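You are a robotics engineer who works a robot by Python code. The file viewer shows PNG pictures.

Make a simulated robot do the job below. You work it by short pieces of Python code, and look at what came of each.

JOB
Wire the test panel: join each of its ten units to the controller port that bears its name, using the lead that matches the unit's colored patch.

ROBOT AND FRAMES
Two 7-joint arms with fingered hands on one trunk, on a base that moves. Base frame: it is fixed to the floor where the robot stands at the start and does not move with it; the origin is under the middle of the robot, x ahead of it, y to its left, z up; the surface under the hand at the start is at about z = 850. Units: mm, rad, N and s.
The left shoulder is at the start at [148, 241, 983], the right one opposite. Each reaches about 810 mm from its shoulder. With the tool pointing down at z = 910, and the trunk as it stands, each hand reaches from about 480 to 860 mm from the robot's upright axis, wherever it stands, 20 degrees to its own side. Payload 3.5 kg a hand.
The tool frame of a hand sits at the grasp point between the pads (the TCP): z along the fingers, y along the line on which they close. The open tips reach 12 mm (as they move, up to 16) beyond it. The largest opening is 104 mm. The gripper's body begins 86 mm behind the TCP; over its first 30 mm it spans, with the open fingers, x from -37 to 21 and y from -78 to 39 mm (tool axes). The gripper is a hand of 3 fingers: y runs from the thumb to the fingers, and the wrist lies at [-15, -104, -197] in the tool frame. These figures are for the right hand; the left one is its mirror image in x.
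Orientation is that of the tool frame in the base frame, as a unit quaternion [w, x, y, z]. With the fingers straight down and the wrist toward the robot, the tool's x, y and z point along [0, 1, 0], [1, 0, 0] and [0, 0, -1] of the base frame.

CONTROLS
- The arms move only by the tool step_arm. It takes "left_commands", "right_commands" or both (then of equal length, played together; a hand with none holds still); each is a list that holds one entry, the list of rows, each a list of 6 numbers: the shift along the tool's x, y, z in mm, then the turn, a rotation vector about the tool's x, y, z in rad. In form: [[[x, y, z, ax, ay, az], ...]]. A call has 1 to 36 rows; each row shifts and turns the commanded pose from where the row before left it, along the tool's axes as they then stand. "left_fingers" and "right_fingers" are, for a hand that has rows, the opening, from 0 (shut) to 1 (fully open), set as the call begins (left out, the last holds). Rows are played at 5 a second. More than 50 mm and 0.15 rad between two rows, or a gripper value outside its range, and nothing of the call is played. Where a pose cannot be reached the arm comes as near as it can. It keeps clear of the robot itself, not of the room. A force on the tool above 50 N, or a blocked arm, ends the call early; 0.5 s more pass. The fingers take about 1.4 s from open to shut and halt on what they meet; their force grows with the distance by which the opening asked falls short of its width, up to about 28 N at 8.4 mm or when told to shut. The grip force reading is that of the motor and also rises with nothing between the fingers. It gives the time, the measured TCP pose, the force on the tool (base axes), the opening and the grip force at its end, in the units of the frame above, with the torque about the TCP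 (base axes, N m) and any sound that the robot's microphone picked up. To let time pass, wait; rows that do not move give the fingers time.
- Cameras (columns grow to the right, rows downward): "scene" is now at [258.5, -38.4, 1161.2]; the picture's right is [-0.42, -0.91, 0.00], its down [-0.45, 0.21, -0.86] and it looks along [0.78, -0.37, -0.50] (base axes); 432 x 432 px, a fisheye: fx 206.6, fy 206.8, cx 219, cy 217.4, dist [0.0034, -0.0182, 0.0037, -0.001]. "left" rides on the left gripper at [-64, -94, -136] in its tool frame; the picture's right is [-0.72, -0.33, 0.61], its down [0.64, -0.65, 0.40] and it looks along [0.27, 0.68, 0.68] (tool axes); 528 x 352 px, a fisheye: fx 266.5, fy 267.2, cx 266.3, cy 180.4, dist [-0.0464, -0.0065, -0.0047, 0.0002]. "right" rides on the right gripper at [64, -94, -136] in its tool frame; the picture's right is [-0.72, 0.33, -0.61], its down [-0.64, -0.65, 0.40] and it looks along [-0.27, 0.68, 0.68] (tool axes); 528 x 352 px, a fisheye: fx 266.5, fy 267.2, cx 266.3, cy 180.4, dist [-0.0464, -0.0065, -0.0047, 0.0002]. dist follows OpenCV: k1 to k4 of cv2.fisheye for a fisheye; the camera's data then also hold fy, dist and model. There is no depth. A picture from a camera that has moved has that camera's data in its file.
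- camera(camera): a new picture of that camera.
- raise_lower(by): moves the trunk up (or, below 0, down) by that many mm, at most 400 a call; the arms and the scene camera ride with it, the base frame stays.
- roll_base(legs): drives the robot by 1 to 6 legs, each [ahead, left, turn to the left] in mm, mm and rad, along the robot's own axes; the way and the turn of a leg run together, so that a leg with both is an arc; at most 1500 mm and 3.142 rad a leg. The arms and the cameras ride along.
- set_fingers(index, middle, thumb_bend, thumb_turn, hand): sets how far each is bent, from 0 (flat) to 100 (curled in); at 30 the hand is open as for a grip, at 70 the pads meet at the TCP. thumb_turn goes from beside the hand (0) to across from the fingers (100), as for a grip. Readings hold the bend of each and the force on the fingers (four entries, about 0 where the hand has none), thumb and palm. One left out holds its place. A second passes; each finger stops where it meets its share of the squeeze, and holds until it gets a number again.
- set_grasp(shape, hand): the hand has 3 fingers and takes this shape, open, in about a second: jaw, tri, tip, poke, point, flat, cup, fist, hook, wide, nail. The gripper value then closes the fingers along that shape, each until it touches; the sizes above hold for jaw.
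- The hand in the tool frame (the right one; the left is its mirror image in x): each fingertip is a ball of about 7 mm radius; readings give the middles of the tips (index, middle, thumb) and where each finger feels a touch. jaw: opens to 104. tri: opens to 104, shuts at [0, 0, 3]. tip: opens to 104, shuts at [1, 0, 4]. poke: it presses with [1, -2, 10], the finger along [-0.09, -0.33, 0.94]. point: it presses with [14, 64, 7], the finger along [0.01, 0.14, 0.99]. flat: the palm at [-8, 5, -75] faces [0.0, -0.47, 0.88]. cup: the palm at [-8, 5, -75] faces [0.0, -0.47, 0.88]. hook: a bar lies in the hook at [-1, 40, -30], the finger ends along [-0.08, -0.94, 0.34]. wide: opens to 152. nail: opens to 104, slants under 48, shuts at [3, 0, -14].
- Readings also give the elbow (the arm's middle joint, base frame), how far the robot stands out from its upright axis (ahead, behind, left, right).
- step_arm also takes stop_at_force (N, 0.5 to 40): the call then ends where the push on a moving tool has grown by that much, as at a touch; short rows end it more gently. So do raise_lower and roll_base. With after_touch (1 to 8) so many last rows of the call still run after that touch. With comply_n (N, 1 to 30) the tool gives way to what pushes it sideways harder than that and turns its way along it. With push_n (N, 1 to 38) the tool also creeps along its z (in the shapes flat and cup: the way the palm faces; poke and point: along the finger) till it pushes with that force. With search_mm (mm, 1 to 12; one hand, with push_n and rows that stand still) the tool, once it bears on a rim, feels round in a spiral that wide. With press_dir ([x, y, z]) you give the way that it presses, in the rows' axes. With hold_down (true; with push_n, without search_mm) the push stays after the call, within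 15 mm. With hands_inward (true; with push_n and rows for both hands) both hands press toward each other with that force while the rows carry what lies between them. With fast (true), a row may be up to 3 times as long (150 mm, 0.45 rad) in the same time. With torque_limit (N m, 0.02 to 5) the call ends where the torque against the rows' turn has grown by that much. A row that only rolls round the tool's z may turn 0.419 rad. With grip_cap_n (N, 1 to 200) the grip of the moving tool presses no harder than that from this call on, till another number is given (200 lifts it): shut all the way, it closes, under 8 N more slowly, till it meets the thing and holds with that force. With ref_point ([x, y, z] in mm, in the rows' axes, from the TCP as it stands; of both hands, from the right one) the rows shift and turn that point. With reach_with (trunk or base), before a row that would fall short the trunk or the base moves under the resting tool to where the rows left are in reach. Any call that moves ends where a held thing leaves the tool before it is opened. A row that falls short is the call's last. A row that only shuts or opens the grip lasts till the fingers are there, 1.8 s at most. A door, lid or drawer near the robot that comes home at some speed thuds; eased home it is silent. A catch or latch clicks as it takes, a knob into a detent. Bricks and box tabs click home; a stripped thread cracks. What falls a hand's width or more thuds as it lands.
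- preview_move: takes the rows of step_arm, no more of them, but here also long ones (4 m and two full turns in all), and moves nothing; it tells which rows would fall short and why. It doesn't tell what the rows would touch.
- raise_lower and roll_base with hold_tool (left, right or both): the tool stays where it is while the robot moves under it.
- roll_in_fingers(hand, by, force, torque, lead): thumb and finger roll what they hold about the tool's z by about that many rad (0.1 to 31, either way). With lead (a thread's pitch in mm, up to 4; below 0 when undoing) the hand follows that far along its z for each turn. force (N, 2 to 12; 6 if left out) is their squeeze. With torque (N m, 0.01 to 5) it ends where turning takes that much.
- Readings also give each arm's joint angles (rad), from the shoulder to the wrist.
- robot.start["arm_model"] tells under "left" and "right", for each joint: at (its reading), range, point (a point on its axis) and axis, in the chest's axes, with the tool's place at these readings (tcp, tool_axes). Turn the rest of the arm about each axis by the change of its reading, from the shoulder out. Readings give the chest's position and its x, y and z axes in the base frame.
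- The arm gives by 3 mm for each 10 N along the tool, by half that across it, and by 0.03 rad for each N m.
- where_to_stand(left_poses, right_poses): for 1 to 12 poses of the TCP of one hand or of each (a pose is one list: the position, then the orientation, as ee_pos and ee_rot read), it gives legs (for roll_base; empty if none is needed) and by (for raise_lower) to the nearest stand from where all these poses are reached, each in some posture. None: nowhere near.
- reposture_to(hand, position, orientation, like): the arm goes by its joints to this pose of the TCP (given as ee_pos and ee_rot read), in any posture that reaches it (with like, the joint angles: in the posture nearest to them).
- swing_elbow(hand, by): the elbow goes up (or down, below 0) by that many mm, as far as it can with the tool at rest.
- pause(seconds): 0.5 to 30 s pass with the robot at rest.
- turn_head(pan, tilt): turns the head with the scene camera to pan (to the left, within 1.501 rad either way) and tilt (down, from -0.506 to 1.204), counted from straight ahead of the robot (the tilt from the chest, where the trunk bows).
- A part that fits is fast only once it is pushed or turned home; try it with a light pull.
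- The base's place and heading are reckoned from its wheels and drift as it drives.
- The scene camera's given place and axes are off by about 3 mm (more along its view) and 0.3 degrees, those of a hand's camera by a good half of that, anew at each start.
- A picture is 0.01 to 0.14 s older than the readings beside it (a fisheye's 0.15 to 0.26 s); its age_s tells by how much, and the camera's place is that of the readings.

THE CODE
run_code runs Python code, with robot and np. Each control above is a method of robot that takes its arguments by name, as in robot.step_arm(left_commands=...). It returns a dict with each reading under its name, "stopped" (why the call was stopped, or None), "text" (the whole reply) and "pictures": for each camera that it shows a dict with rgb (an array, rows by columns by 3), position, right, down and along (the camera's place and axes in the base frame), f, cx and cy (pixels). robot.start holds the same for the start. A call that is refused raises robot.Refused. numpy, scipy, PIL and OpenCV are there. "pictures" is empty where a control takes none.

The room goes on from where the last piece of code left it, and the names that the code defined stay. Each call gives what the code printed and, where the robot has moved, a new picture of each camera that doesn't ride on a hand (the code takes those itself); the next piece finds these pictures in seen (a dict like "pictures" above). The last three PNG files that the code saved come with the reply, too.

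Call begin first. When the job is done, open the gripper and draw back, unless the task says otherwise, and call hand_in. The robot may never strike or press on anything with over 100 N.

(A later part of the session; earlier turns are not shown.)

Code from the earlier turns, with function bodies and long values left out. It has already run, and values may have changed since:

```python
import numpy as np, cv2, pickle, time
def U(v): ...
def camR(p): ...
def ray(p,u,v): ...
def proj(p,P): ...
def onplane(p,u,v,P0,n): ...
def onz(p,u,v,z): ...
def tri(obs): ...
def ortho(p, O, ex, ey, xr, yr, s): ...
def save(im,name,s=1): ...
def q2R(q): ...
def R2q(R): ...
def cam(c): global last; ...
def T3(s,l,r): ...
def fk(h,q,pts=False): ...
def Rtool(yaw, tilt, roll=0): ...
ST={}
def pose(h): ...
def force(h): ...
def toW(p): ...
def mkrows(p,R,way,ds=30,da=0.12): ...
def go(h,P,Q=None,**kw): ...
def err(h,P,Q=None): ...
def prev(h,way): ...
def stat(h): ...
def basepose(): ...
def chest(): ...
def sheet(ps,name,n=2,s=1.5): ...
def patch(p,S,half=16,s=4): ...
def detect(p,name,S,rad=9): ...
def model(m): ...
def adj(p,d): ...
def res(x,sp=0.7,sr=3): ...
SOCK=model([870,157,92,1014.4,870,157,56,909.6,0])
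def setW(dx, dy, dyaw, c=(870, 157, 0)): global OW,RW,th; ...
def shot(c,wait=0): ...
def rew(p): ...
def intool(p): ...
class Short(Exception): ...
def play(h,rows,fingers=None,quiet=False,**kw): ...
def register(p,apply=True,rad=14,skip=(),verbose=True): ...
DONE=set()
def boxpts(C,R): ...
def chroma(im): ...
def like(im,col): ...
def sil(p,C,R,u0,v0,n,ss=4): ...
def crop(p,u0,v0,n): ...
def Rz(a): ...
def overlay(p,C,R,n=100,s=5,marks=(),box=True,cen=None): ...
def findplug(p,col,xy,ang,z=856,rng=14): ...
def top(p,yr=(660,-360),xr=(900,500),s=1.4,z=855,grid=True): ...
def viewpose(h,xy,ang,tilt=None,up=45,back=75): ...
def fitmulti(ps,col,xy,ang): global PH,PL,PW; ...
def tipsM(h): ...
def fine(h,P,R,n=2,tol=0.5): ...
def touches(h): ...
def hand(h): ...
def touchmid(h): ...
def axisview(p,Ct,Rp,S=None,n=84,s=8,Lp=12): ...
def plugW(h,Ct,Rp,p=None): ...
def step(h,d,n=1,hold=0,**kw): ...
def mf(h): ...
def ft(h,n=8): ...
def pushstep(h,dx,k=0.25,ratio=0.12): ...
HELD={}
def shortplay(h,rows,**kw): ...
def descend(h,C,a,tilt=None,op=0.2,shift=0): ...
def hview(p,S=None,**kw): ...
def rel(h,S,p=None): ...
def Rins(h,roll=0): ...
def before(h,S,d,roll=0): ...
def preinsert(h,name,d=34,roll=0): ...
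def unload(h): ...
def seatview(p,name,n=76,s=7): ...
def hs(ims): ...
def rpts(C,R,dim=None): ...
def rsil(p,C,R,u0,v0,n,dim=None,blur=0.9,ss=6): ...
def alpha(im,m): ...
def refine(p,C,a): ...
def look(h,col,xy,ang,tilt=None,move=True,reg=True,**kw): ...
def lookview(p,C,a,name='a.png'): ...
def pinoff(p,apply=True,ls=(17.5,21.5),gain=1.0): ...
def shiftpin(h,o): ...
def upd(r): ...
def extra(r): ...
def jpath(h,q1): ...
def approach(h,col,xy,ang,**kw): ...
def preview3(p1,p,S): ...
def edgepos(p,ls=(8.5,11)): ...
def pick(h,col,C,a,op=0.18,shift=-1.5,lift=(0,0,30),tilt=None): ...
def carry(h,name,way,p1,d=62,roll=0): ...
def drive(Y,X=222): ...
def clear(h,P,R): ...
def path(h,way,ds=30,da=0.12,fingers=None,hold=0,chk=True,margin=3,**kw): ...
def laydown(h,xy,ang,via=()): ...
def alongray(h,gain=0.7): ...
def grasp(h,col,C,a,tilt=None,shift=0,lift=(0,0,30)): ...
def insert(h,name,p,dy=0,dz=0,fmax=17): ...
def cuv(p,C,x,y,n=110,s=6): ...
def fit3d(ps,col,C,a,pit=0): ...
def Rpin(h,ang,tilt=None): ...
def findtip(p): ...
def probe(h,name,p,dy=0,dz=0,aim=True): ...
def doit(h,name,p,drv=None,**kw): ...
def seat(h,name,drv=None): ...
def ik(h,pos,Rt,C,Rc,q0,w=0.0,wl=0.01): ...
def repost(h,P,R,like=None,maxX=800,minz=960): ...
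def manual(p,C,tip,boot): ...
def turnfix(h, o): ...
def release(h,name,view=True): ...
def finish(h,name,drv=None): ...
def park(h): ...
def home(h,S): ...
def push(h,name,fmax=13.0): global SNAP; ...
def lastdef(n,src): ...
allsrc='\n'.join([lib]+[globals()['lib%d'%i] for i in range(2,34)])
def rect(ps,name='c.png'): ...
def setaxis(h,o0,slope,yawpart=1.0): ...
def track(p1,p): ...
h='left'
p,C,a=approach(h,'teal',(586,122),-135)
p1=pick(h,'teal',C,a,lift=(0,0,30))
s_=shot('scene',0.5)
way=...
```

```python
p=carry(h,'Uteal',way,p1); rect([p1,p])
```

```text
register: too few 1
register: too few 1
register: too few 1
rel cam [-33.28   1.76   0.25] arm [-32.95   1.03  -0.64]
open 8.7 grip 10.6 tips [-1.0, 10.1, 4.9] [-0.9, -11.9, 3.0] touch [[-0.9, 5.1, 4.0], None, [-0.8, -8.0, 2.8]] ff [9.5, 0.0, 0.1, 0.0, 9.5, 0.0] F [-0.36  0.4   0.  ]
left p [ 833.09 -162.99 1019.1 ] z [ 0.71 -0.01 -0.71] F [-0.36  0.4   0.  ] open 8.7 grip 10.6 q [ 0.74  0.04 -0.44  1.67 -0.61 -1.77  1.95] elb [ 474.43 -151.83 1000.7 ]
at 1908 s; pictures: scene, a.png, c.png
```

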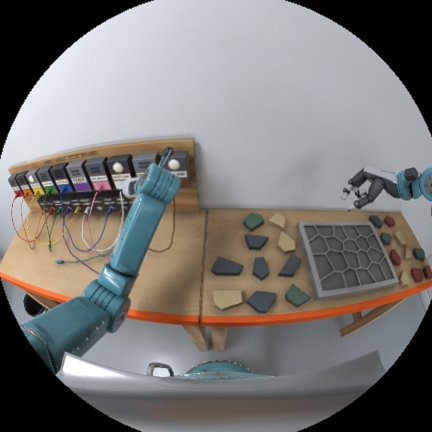

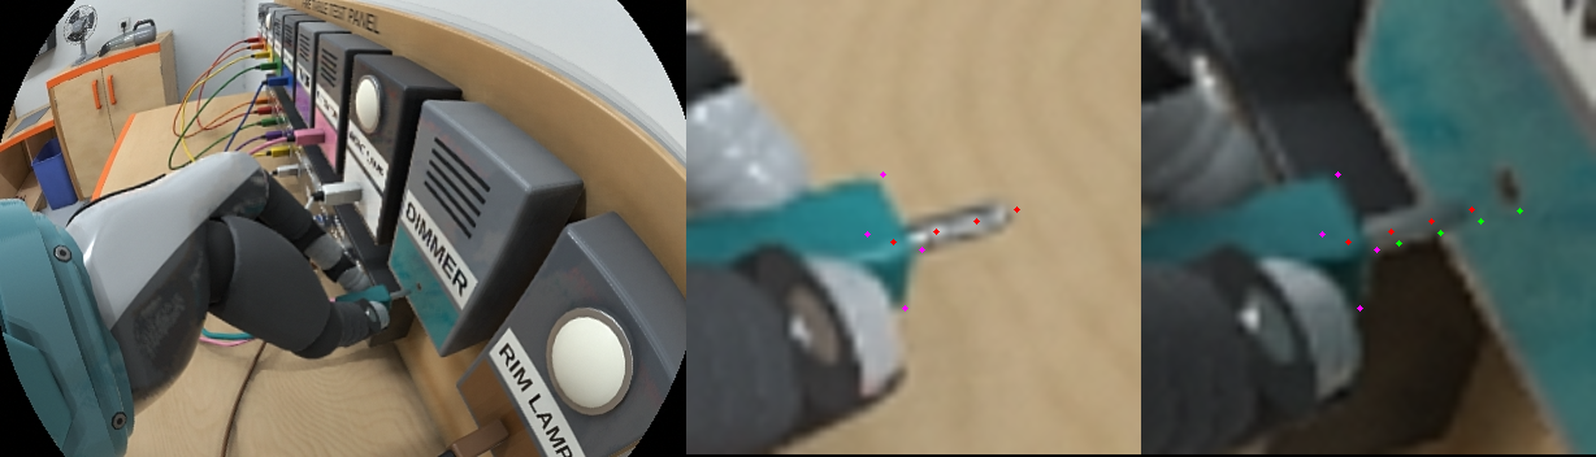

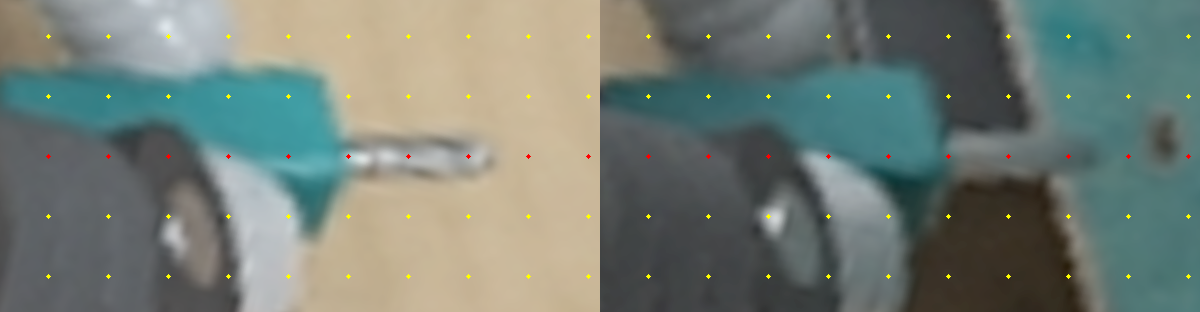

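```python
for n in ['register','detect','rel','onz','cuv']: print(lastdef(n,allsrc))
S=SOCK['Uteal']; d=detect(p,'Uteal',S,6); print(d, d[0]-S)
u,v=proj(p,d[0]); 
ray=d[0]-p['position']; print('ray',U(ray))
Hh=p['position']+ray*(S[2]-p['position'][2])/ray[2]; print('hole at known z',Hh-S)
```

```text
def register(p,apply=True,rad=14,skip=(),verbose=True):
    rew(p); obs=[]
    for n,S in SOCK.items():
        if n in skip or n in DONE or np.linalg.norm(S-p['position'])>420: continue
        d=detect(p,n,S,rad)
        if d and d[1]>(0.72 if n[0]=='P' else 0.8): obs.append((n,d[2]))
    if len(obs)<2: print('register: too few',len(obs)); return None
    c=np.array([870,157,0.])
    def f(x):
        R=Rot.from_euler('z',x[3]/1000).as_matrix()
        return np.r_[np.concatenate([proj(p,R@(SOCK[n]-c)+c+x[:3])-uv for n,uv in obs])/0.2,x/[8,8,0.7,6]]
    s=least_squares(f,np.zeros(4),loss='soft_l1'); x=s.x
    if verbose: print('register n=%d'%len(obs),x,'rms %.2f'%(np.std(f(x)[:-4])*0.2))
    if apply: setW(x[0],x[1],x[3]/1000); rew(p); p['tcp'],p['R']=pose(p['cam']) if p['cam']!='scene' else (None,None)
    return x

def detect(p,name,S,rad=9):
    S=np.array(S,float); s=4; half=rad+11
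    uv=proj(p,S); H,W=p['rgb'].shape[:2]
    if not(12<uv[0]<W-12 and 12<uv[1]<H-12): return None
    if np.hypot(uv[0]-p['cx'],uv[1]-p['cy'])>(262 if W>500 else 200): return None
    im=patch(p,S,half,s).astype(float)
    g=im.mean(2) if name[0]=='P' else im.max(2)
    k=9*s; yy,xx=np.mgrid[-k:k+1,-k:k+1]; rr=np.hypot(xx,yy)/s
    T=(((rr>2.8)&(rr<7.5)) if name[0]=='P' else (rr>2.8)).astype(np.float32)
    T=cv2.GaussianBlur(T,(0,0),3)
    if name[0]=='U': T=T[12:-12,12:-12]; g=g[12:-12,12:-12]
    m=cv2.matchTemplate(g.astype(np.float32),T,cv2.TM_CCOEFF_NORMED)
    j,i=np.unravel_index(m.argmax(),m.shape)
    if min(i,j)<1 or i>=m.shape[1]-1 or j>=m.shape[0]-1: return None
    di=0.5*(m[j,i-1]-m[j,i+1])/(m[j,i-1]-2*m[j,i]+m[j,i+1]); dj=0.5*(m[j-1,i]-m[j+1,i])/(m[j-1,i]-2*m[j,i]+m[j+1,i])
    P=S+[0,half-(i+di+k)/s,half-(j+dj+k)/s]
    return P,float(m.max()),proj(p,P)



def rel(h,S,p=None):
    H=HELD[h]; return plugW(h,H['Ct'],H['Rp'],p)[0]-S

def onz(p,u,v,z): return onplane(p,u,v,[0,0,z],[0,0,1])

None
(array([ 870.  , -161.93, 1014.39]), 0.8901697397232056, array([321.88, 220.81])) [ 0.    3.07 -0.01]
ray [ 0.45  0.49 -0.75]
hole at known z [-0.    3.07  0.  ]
at 1908 s; pictures: none, as the robot has not moved
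```

```python
setW(0.0,3.07,0.0); shiftpin(h,-0.25)
T,R=before(h,S,34); fine(h,T,R,1)
p=shot(h,0.6); d=detect(p,'Uteal',S,6); print(d[0]-S,d[1],rel(h,S,p))
s_=doit(h,'Uteal',p)
```

```text
[ 0.   -0.7  -0.51] 0.846351146697998 [-34.27   0.05   0.65]
hole seen at [-0.7  -0.51] 0.85
aim [-34.27   0.75   1.15]
probe 4.2:[-2.5  0.2 -0.4] 5.5:[-1.9  0.5 -0. ]
depth 5.5
  !! heard: snap 1926.8
-19.7:4 -19.0:3 -18.5:5 -18.0:6 -17.9:7 -14.8:8 -14.4:9 -14.3:10 -14.6:11 -13.4:11 -11.6:9 F [-9.14 -1.13  2.48]
home -11.6:8 -11.2:11 -10.0:14 -10.0:14
end [-10.02   0.25  -0.31] [-14.47  -1.25   1.44] touchmid [-0.65 -0.1   3.25]
open 6.6 grip 26.1 tips [-0.8, 9.1, 4.3] [-1.6, -11.1, 3.3] touch [[-1.2, 6.4, 3.0], None, [-0.9, -5.7, 3.0]] ff [25.0, 0.0, 0.0, 0.0, 26.1, 0.1] F [-14.83  -0.36   1.7 ]
register: too few 0
repost [ 0.59  0.9   0.06  2.    1.34 -1.49  0.68] err 0.0 Xmax 783 zmin 1057
at 1947 s; pictures: scene, t.png, b.png
```

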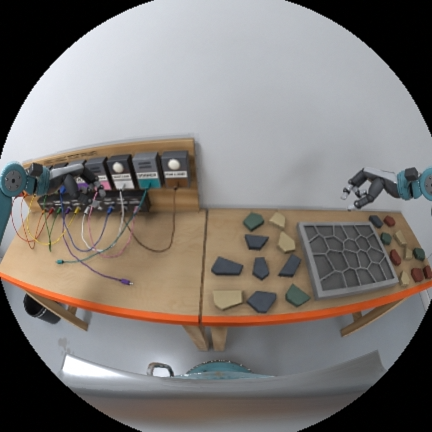

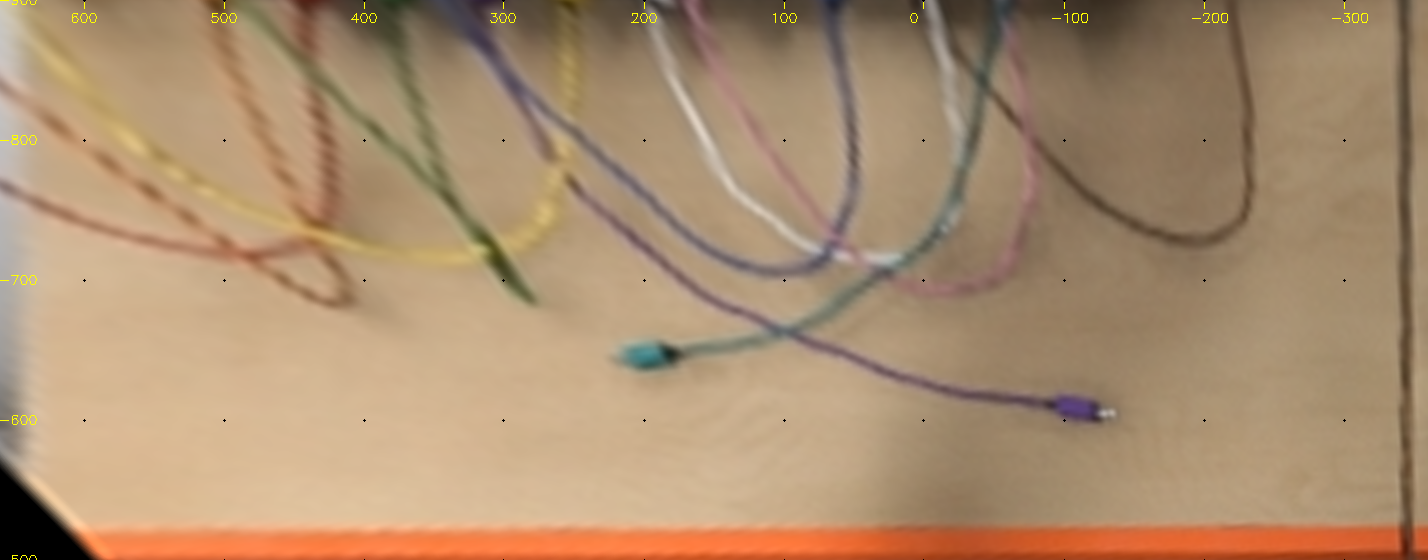

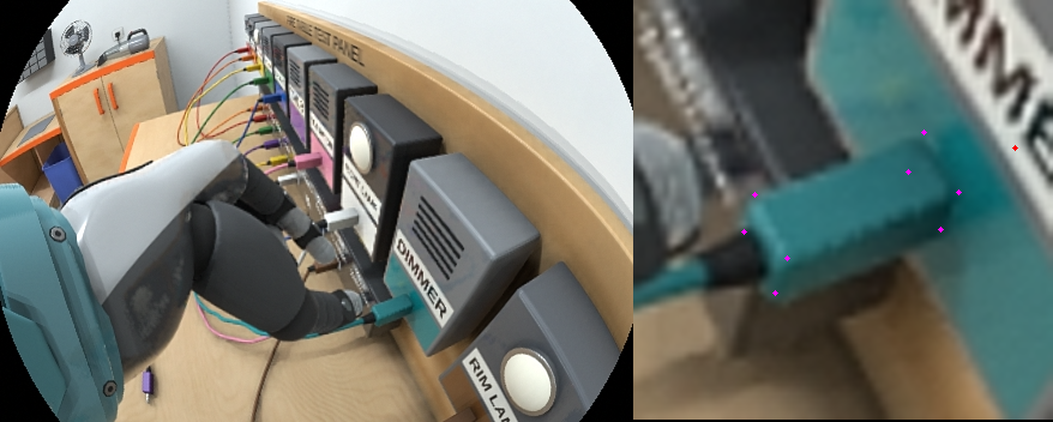

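```python
drive(310)
s_=shot('scene',0.5); save(top(s_),'t.png')
h='right'
p,C,a=approach(h,'teal',(646,198),90)
```

```text
base [222.33 311.16  -0.01]  
register: too few 1
teal [639.59 196.25 855.8 ] ang 98.9 q 0.64 [26.29 11.05] cost 57
right p [643.76 120.36 900.1 ] z [ 0.    0.71 -0.71] F [-0.26  0.44  0.4 ] open 20.8 grip 0.2 q [-0.01  0.77 -0.17  2.08  1.07 -0.8   0.61] elb [ 279.71 -132.01 1010.2 ]
at 1956 s; pictures: scene, t.png, a.png
```

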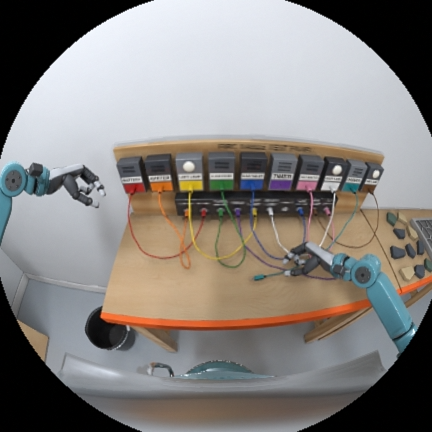

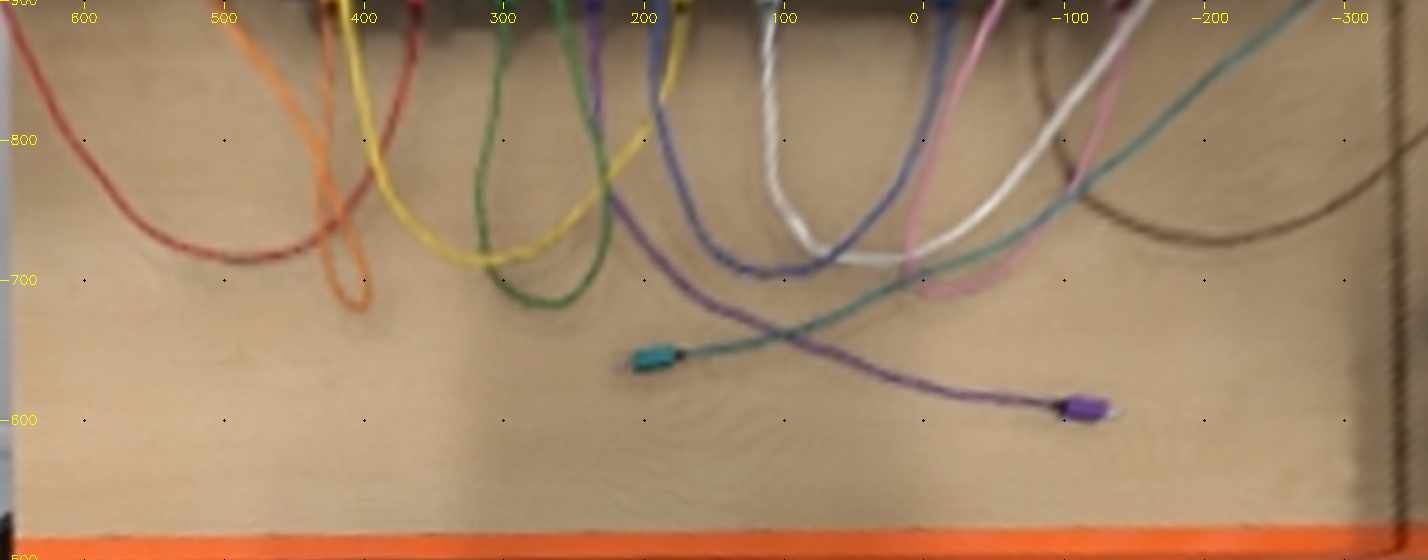

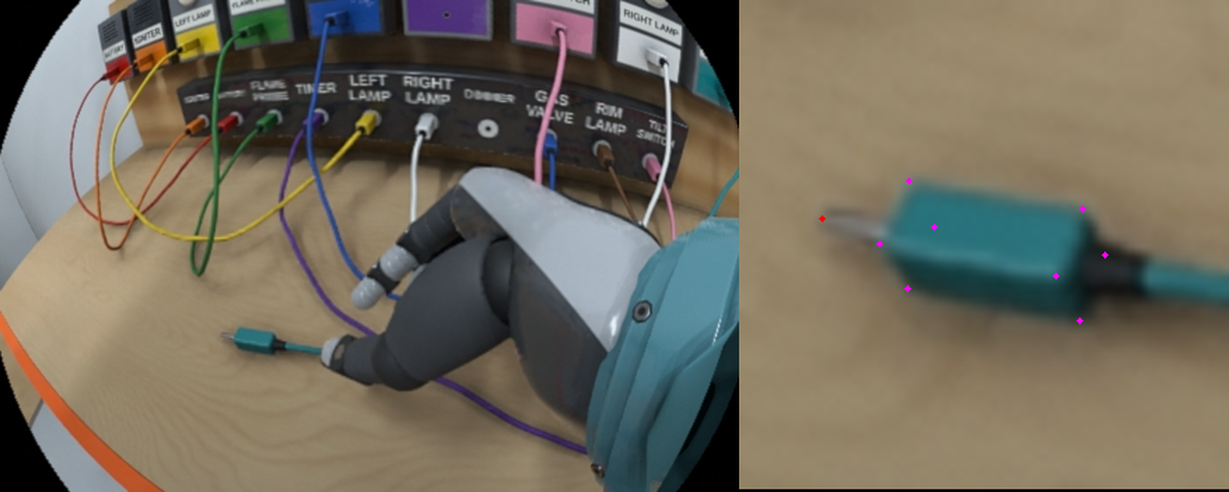

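```python
p0,R0=pose(h); go(h,p0+[0,0,30],R0,ds=15,hold=2)
pp=shot(h,0.6); x=register(pp)
print([(n,detect(pp,n,SOCK[n],14)) for n in ('Pteal','Upurple')])
p,C,a=look(h,'teal',(642,197),98); lookview(p,C,a)
```

```text
register n=2 [-3.1   5.03 -1.32 -0.3 ] rms 0.10
[('Pteal', (array([870.  ,  73.21, 908.25]), 0.813847541809082, array([347.17, 112.36]))), ('Upurple', (array([ 870.  ,  110.86, 1013.02]), 0.9337796568870544, array([319.83,  33.49])))]
register n=2 [ 0.53 -1.19  0.65  0.14] rms 0.04
teal [643.06 192.7  855.8 ] ang 99.0 q 0.61 [26.17 11.06] cost 65
at 1959 s; pictures: scene, a.png
```

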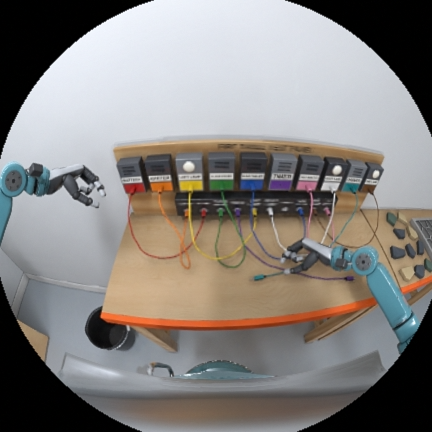

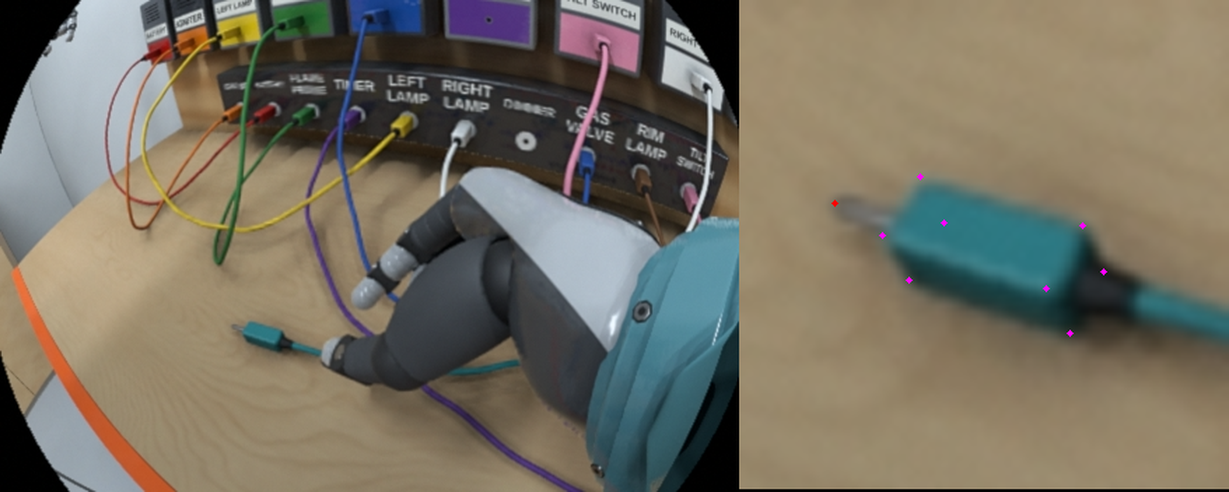

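```python
p1=pick(h,'teal',C,a,lift=(0,-10,30)); findtip(p1); print(HELD[h])
save(hs([p1['rgb'],hview(p1,n=70,s=5)]),'a.png',1.3); rect([p1])
way=[(np.array([665,165,915.]),Rpin(h,75)),(np.array([700,135,930.]),Rpin(h,45)),(np.array([740,100,935.]),Rpin(h,18)),(np.array([775,80,925.]),Rpin(h,4))]
print(prev(h,way+[before(h,SOCK['Pteal'],62),before(h,SOCK['Pteal'],10)]))
```

```text
down: M-want [-0.41  0.51 -0.66] F [ 0.54 -0.02  0.  ] touch None stopped
open 8.9 grip 6.2 tips [0.8, 10.8, 4.2] [1.2, -11.7, 3.0] touch [[0.6, 5.8, 2.8], None, [0.0, -7.7, 4.7]] ff [5.0, 0.0, 0.0, 0.0, 7.1, 0.0] F [0.47 0.17 2.3 ]
open 8.9 grip 10.4 tips [2.0, 9.8, 4.3] [1.2, -11.7, 3.0] touch [[1.3, 6.3, 3.5], None, [0.3, -5.5, 3.1]] ff [9.5, 0.0, 0.0, 0.0, 9.5, 0.0] F [-0.32  0.31 -0.3 ]
Ct [-0.99  0.17  6.61] touchmid [1.   0.17 3.03]
pin offset 0.80 width 3.1
tip at 25.4
{'col': 'teal', 'Ct': array([-1.3 , -0.5 ,  6.92]), 'Rp': array([[ 0.71,  0.  ,  0.71],
       [ 0.  , -1.  ,  0.  ],
       [ 0.71,  0.  , -0.71]]), 'tip': np.float64(25.4)}
every row is in reach
right fingertips at the last pose, as now bent (base frame): [[820.0, -242.0, 915.0], [776.0, -213.0, 953.0], [827.0, -221.0, 915.0]]
at 1975 s; pictures: scene, a.png, c.png
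```

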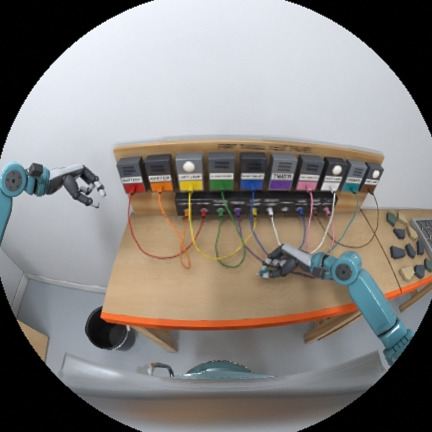

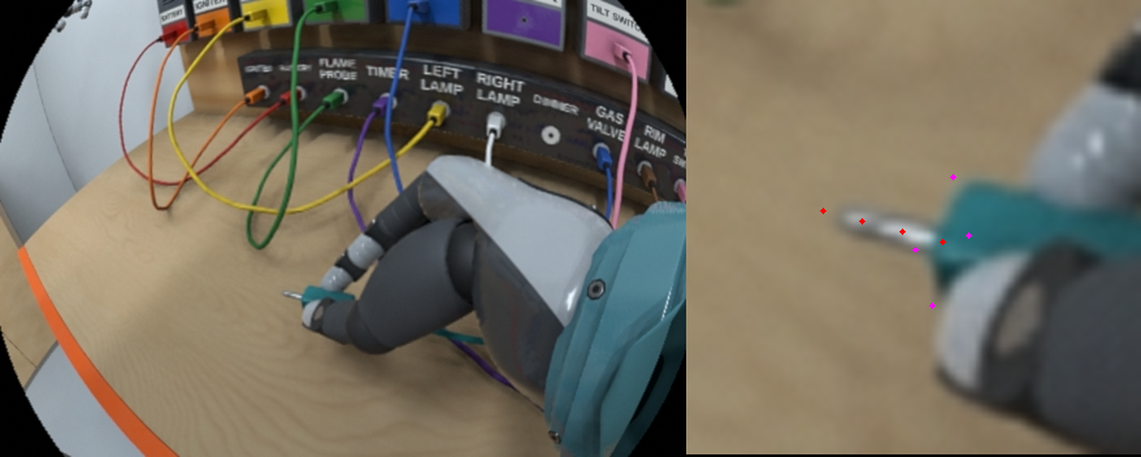

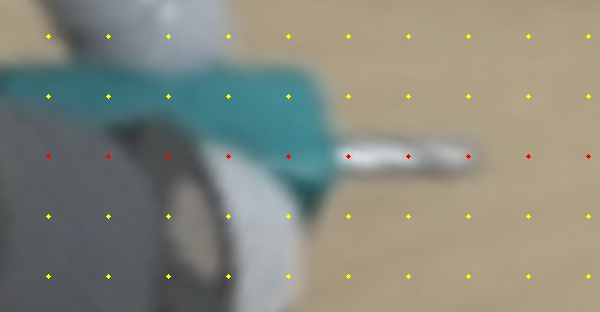

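```python
p=carry(h,'Pteal',way,p1); rect([p1,p])
```

```text
register n=2 [-0.41  0.11 -0.17  4.18] rms 0.18
register n=2 [ 0.88 -0.55 -1.59 -1.54] rms 0.11
rel cam [-34.46   0.11  -1.48] arm [-34.58   1.52  -0.43]
open 8.8 grip 9.9 tips [2.0, 9.8, 4.3] [1.2, -11.7, 3.0] touch [[1.4, 5.3, 2.7], None, [1.2, -7.8, 2.9]] ff [9.5, 0.0, 0.0, 0.1, 9.4, 0.0] F [ 0.28  0.41 -0.3 ]
right p [831.47  73.99 915.  ] z [ 0.7   0.01 -0.71] F [ 0.28  0.41 -0.3 ] open 8.8 grip 9.9 q [ 0.59  0.14 -0.54  1.56 -0.56 -1.59  2.21] elb [442.94  45.45 978.1 ]
at 1988 s; pictures: scene, a.png, c.png
```

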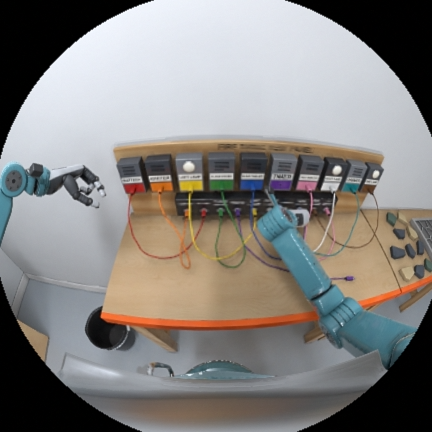

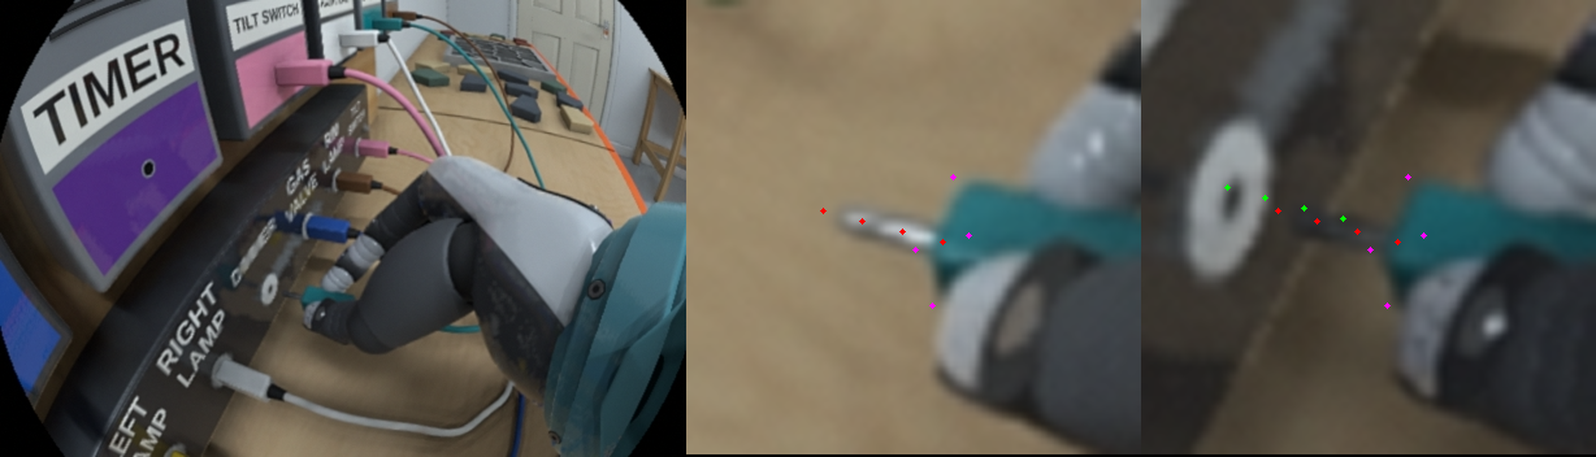

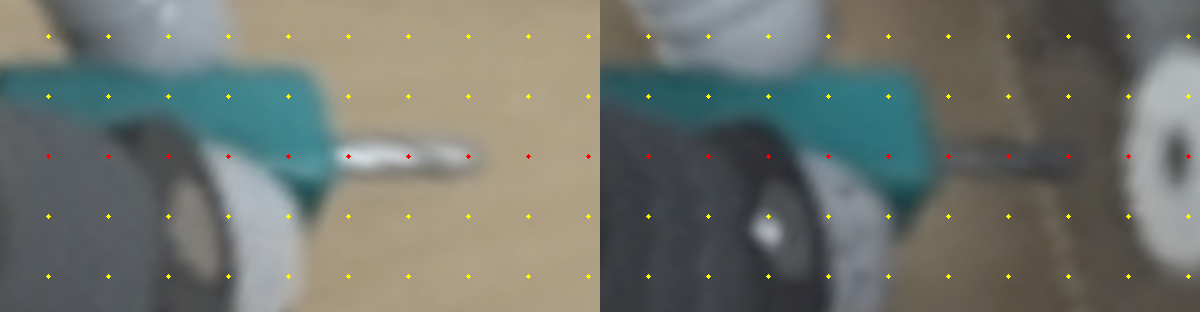

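```python
shiftpin(h,0.25)
name='Pteal'; S=SOCK[name]
pq,dep=probe(h,name,p)
if dep<2.6:
    save(hs([hview(p,S,n=64,s=8),hview(pq,S,n=64,s=8)]),'b.png'); print('CHECK')
else:
    p3=push(h,name); hand(h)
    save(hs([p3['rgb'],hview(p3,S,n=70,s=5)]),'b.png',1.3)
    if SNAP:
        unload(h); shortplay(h,[[0]*6]*5,fingers=0.22); DONE.add(name); HELD.pop(h)
        p0,R0=pose(h); go(h,p0+[-14,3,24],R0,ds=8,stop_at_force=4)
        go(h,[812,82,945],Rpin(h,0,42),ds=10,hold=2,stop_at_force=4); pa=shot(h,0.6)
        save(hs([pa['rgb'],seatview(pa,name,n=70,s=5)]),'b.png',1.3)
```

```text
hole seen at [-0.18 -1.55] 0.78
aim [-34.46   0.5   -0.06]
probe 3.2:[-0.3 -0.5 -0.3] 3.3:[-0.6 -0.8 -0.1] 3.8:[-2.5 -0.1  0.2] 4.1:[-2.6 -1.   0. ] 5.1:[-4.2 -1.9  1. ]
depth 5.0
-19.6:4 -18.4:4 -18.0:8 -18.8:10 -18.5:11 -18.4:11 -17.1:12 -17.1:12 -16.4:14 F [-14.43   0.64   1.94]
  !! heard: snap 2009.2
rock [-14.  -0.   2.] [-9. -2.  1.] [-8. -0.  2.]
home -11.5:9 -11.0:9 -11.9:10 -10.2:14 -10.0:15
end [-9.96  2.24 -0.24] [-15.43  -0.7    1.74] touchmid [ 0.9 -0.6  3.3]
open 6.0 grip 26.3 tips [2.0, 9.8, 4.3] [-0.7, -9.4, 0.8] touch [[1.3, 5.7, 3.8], None, [0.1, -5.6, 3.1]] ff [26.0, 0.0, 0.0, 0.0, 25.4, 0.0] F [-16.18  -0.93   1.6 ]
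at 2024 s; pictures: scene, b.png
```

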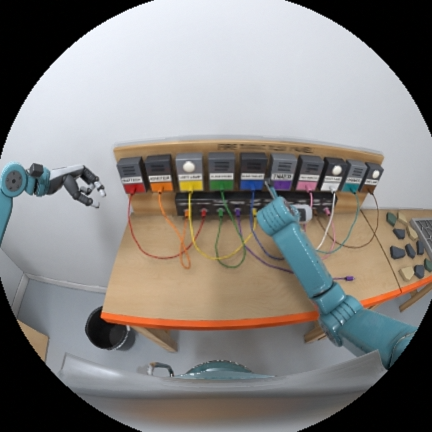

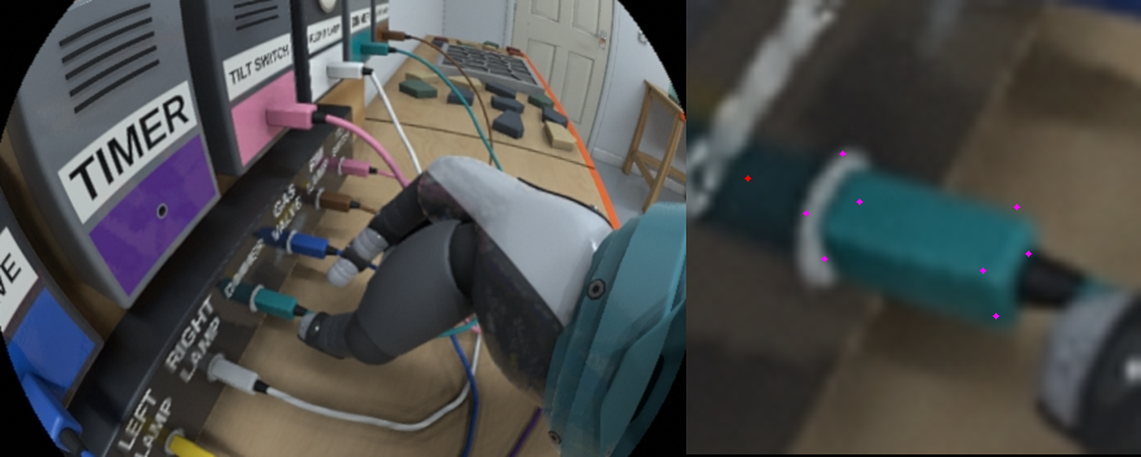

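```python
path(h,[(np.array([750,92,965.]),Rpin(h,0,42)),(np.array([735,92,1030.]),Rpin(h,5,40)),(np.array([750,70,1120.]),Rpin(h,10,40))],ds=15,stop_at_force=4)
try: park(h)
except AssertionError:
    go(h,[750,60,1170],Rpin(h,25,40),chk=False); park(h)
drive(-150)
s_=shot('scene',0.5); save(top(s_),'t.png')
```

```text
repost [ 0.57  0.9   0.09  2.    1.36 -1.5   0.66] err 0.0 Xmax 780 zmin 1061
base [ 222.9  -156.31   -0.02]
at 2041 s; pictures: scene, t.png
```

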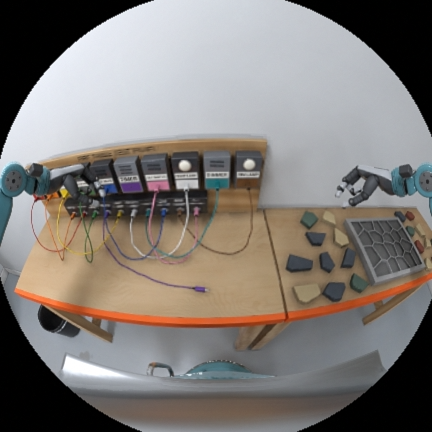

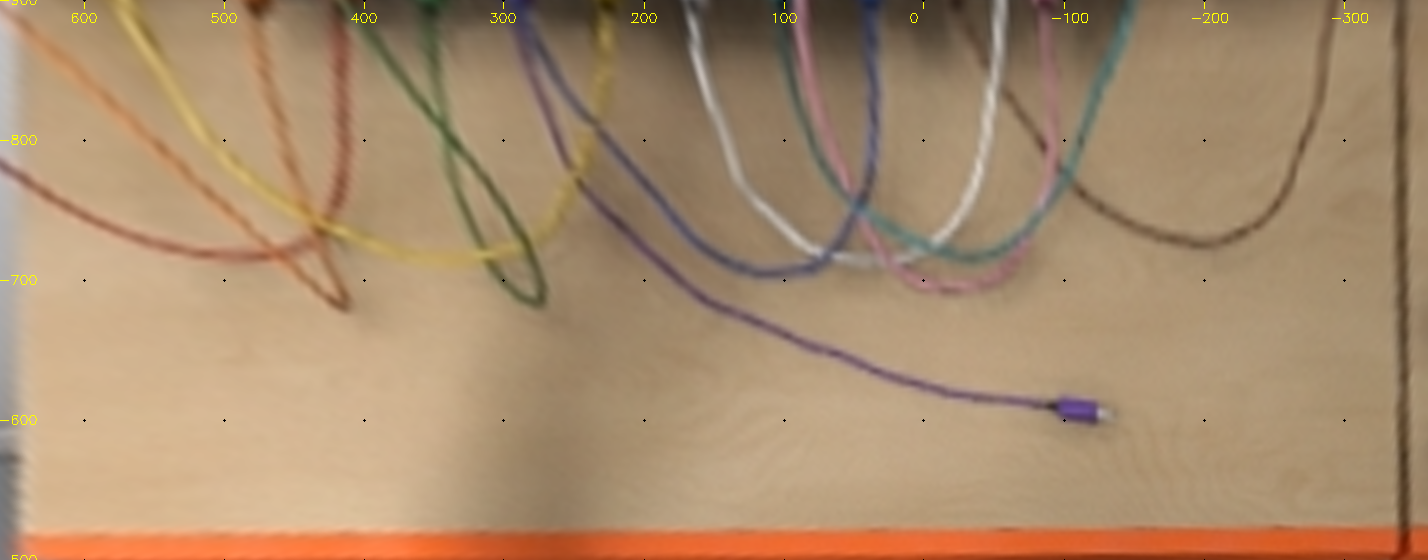

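```python
h='left'
def reg1(p,name,rad=14,apply=True):
    rew(p); S=SOCK[name]; d=detect(p,name,S,rad)
    if not d or d[1]<0.75: print('no hole',d); return
    ray=d[0]-p['position']; print('on face',d[0]-S,'q %.2f'%d[1],'ray',U(ray))
    if U(ray)[2]<-0.4:
        e=p['position']+ray*(S[2]-p['position'][2])/ray[2]-S
    else: e=np.array([0,(d[0]-S)[1],0])
    print('shift',e)
    if apply: setW(e[0],e[1],0.0); rew(p)
p,C,a=approach(h,'purple',(607,-110),-98)
```

```text
register: too few 1
purple [ 602.64 -109.37  855.8 ] ang -99.2 q 0.70 [26.31 11.21] cost 72
left p [617.28 -38.6  898.3 ] z [-0.1  -0.7  -0.71] F [-0.28 -0.1   1.  ] open 20.3 grip 0.0 q [ 0.12  0.86 -0.48  2.16  0.92 -0.69  0.83] elb [ 320.99  303.39 1026.9 ]
at 2045 s; pictures: scene, a.png
```

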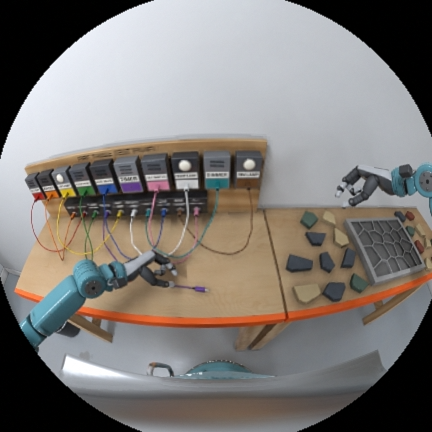

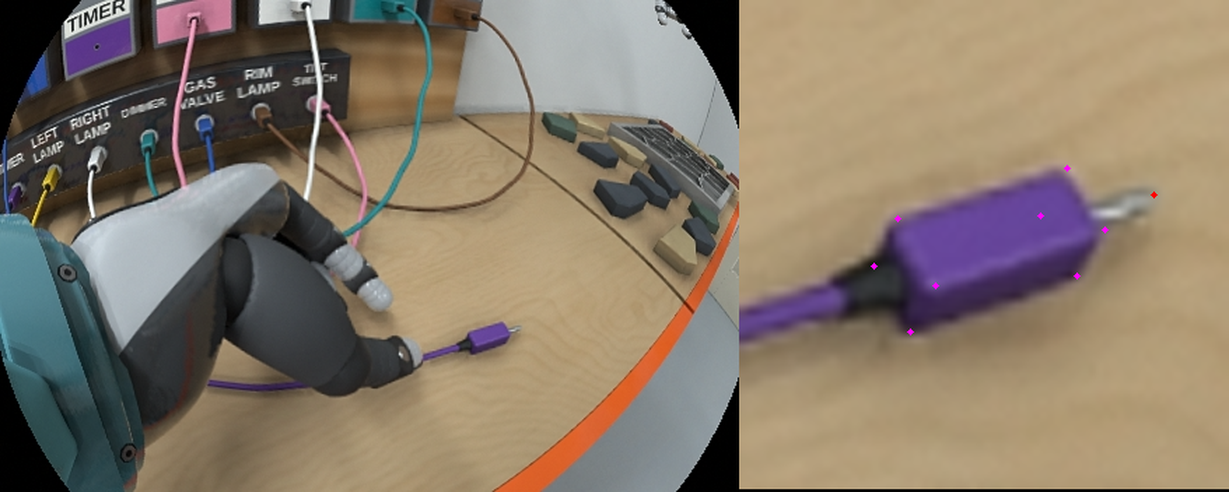

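```python
p1=pick(h,'purple',C,a,lift=(0,10,30)); findtip(p1); print(HELD[h])
save(hs([p1['rgb'],hview(p1,n=70,s=5)]),'a.png',1.3); rect([p1])
way=[(np.array([630,-60,925.]),Rpin(h,-82)),(np.array([690,20,1005.]),Rpin(h,-55)),(np.array([745,85,1055.]),Rpin(h,-28)),(np.array([780,108,1045.]),Rpin(h,-8))]
print(prev(h,way+[before(h,SOCK['Upurple'],62),before(h,SOCK['Upurple'],10)]))
```

```text
down: M-want [-3.37  0.82  0.41] F [0.51 0.07 0.  ] touch [None, None, [5.6, -19.2, 11.9]] stopped
open 8.1 grip 5.5 tips [-1.4, 10.5, 3.5] [-0.3, -11.8, 2.9] touch [[-0.7, 5.9, 3.3], None, [-0.5, -6.5, 3.0]] ff [4.8, 0.1, 0.0, 0.0, 4.8, 0.0] F [-0.16 -0.16  0.7 ]
open 6.1 grip 10.1 tips [-1.4, 9.6, 3.2] [-1.1, -12.1, 3.7] touch [[-0.9, 6.0, 3.5], None, [-0.8, -5.1, 2.4]] ff [9.7, 0.1, 0.1, 0.1, 9.8, 0.0] F [-0.6   0.22  0.3 ]
Ct [0.99 0.42 6.61] touchmid [-1.02  0.42  3.48]
pin offset 1.86 width 3.1
tip at 27.2
{'col': 'purple', 'Ct': array([ 1.72, -1.14,  7.34]), 'Rp': array([[-0.71,  0.  , -0.71],
       [ 0.  ,  1.  ,  0.  ],
       [ 0.71, -0.  , -0.71]]), 'tip': np.float64(27.2)}
every row is in reach
left fingertips at the last pose, as now bent (base frame): [[839.0, -187.0, 1018.0], [786.0, -181.0, 1055.0], [831.0, -207.0, 1018.0]]
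at 2059 s; pictures: scene, a.png, c.png
```

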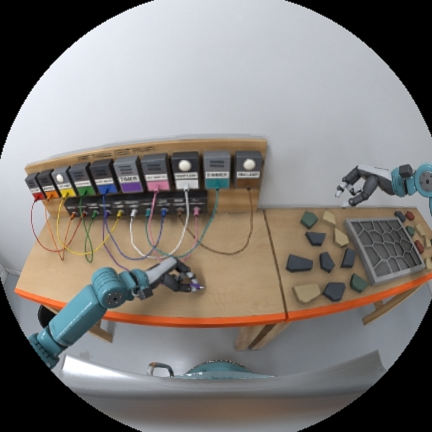

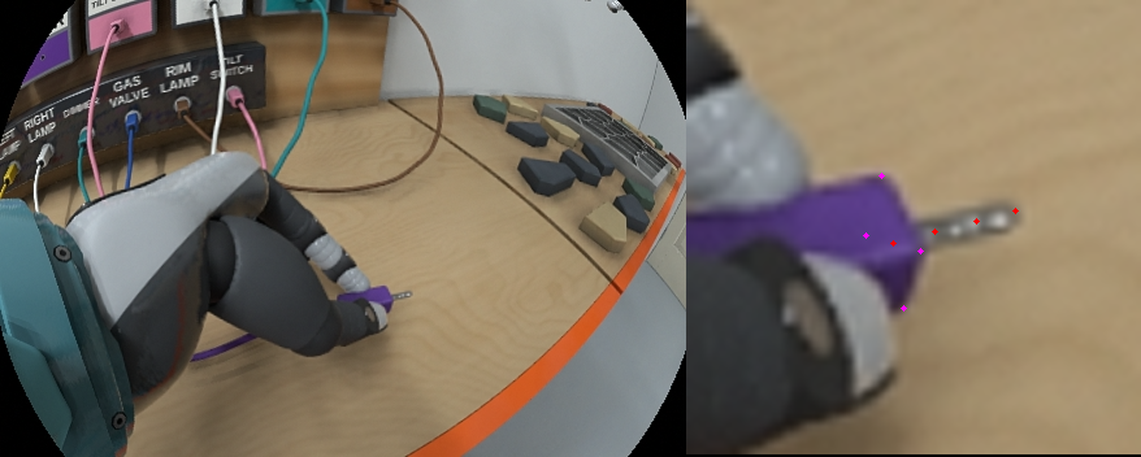

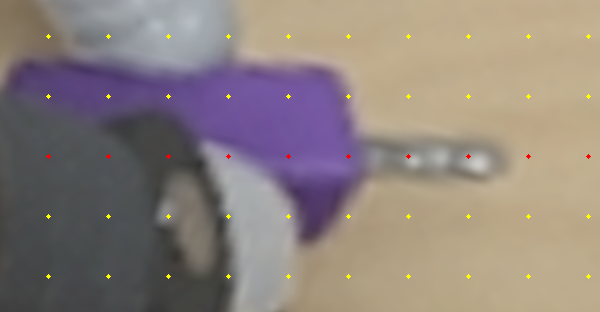

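```python
name='Upurple'; S=SOCK[name]
path(h,way+[before(h,S,62)],ds=18,da=0.09,stop_at_force=4,hold=2)
pp=shot(h,0.6); reg1(pp,name)
T,R=before(h,S,36); go(h,T,R,ds=8,hold=2,stop_at_force=4); fine(h,T,R,1)
p=shot(h,0.6); reg1(p,name,6)
T,R=before(h,S,35); fine(h,T,R,1)
p=shot(h,0.6); reg1(p,name,6,apply=False); print(rel(h,S,p),rel(h,S)); hand(h)
preview3(p1,p,S); rect([p1,p])
```

```text
on face [ 0.    2.17 -0.67] q 0.91 ray [ 0.55  0.47 -0.69]
shift [-0.54  1.71  0.  ]
on face [ 0.    1.13 -1.85] q 0.88 ray [ 0.46  0.48 -0.75]
shift [-1.14 -0.07  0.  ]
on face [0.   0.18 0.28] q 0.88 ray [ 0.46  0.47 -0.75]
shift [0.17 0.36 0.  ]
[-35.29   0.47   1.  ] [-35.58  -0.01   0.51]
open 6.1 grip 10.5 tips [-1.4, 9.6, 3.2] [-1.0, -12.1, 3.2] touch [[-1.1, 6.3, 3.6], None, [-1.5, -5.7, 2.6]] ff [9.6, 0.0, 0.0, 0.1, 9.5, 0.0] F [0.63 0.32 0.  ]
at 2079 s; pictures: scene, a.png, c.png
```

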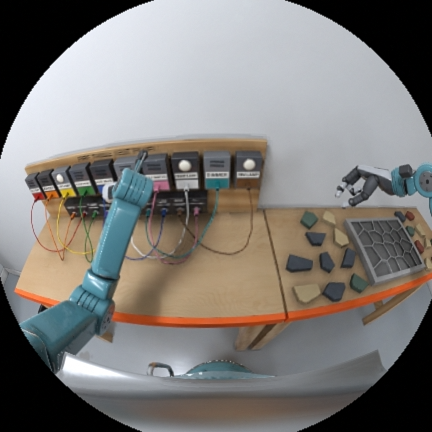

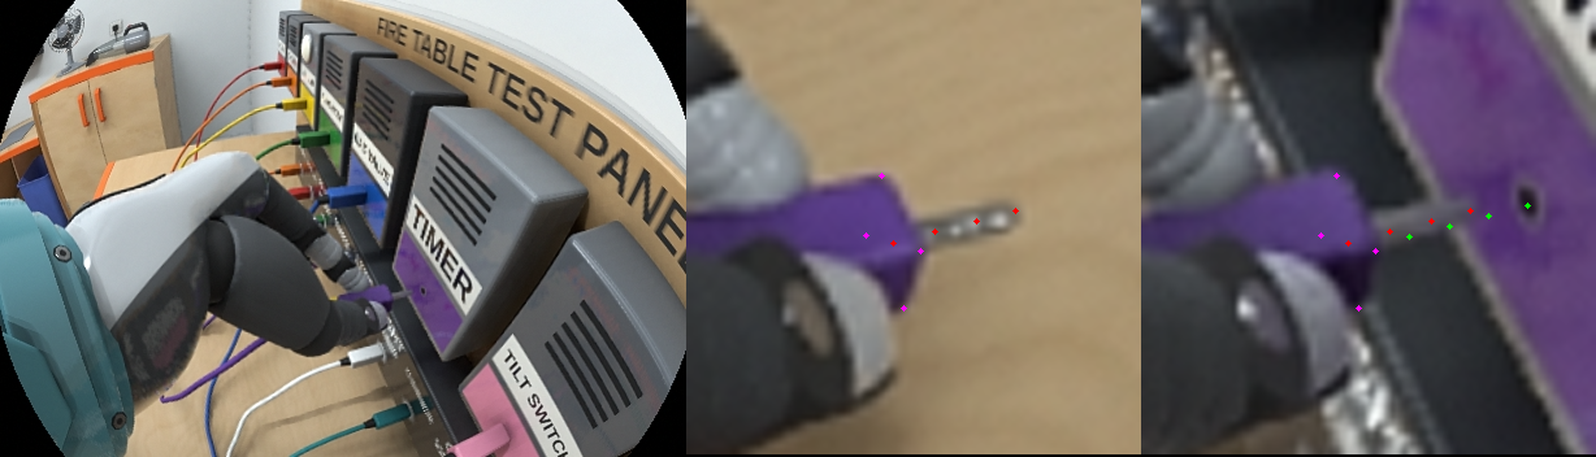

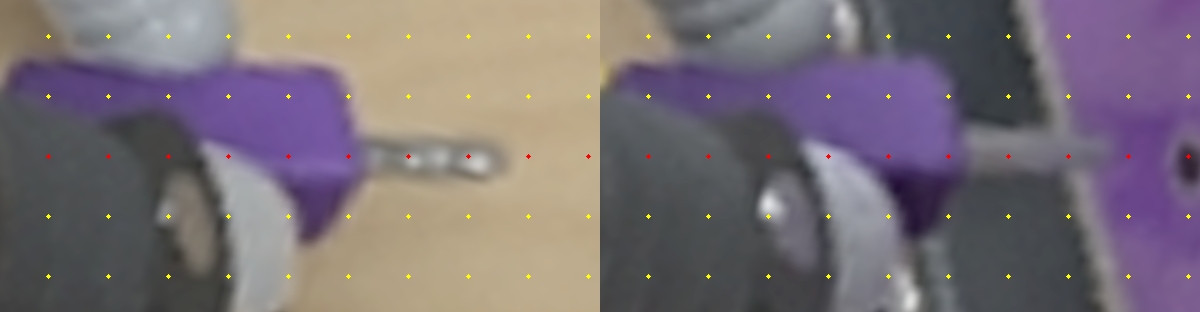

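```python
shiftpin(h,-0.45)
s_=doit(h,'Upurple',p)
```

```text
hole seen at [0.18 0.28] 0.88
aim [-35.29   0.67   0.96]
probe 2.9:[-1.1  0.7 -0.3] 3.2:[-2.1  0.8 -0.2] 4.4:[-2.5 -0.6  0. ] 6.0:[-2.5 -0.6  0. ]
depth 6.4
  !! heard: snap 2098.1
-21.1:1 -20.5:2 -19.5:4 -18.8:6 -18.4:8 -16.6:10 -16.6:10 -15.8:8 -13.3:8 F [-7.77  0.59  1.19]
home -11.7:8 -11.6:10 -11.2:12 -11.3:13 -11.3:12 -11.3:13 -11.0:15 -11.0:15
end [-11.04  -0.03   0.53] [-14.61   0.4    0.52] touchmid [-0.4  -0.6   3.85]
open 5.6 grip 25.5 tips [-0.9, 10.3, 3.7] [-1.1, -10.6, 2.2] touch [[-1.1, 5.5, 3.7], None, [0.1, -6.5, 3.6]] ff [26.1, 0.0, 0.0, 0.0, 26.0, 0.0] F [-14.74   0.1    1.3 ]
register: too few 0
repost [ 0.51  0.89  0.18  2.03  1.34 -1.53  0.67] err 0.0 Xmax 782 zmin 1064
at 2122 s; pictures: scene, t.png, b.png
```

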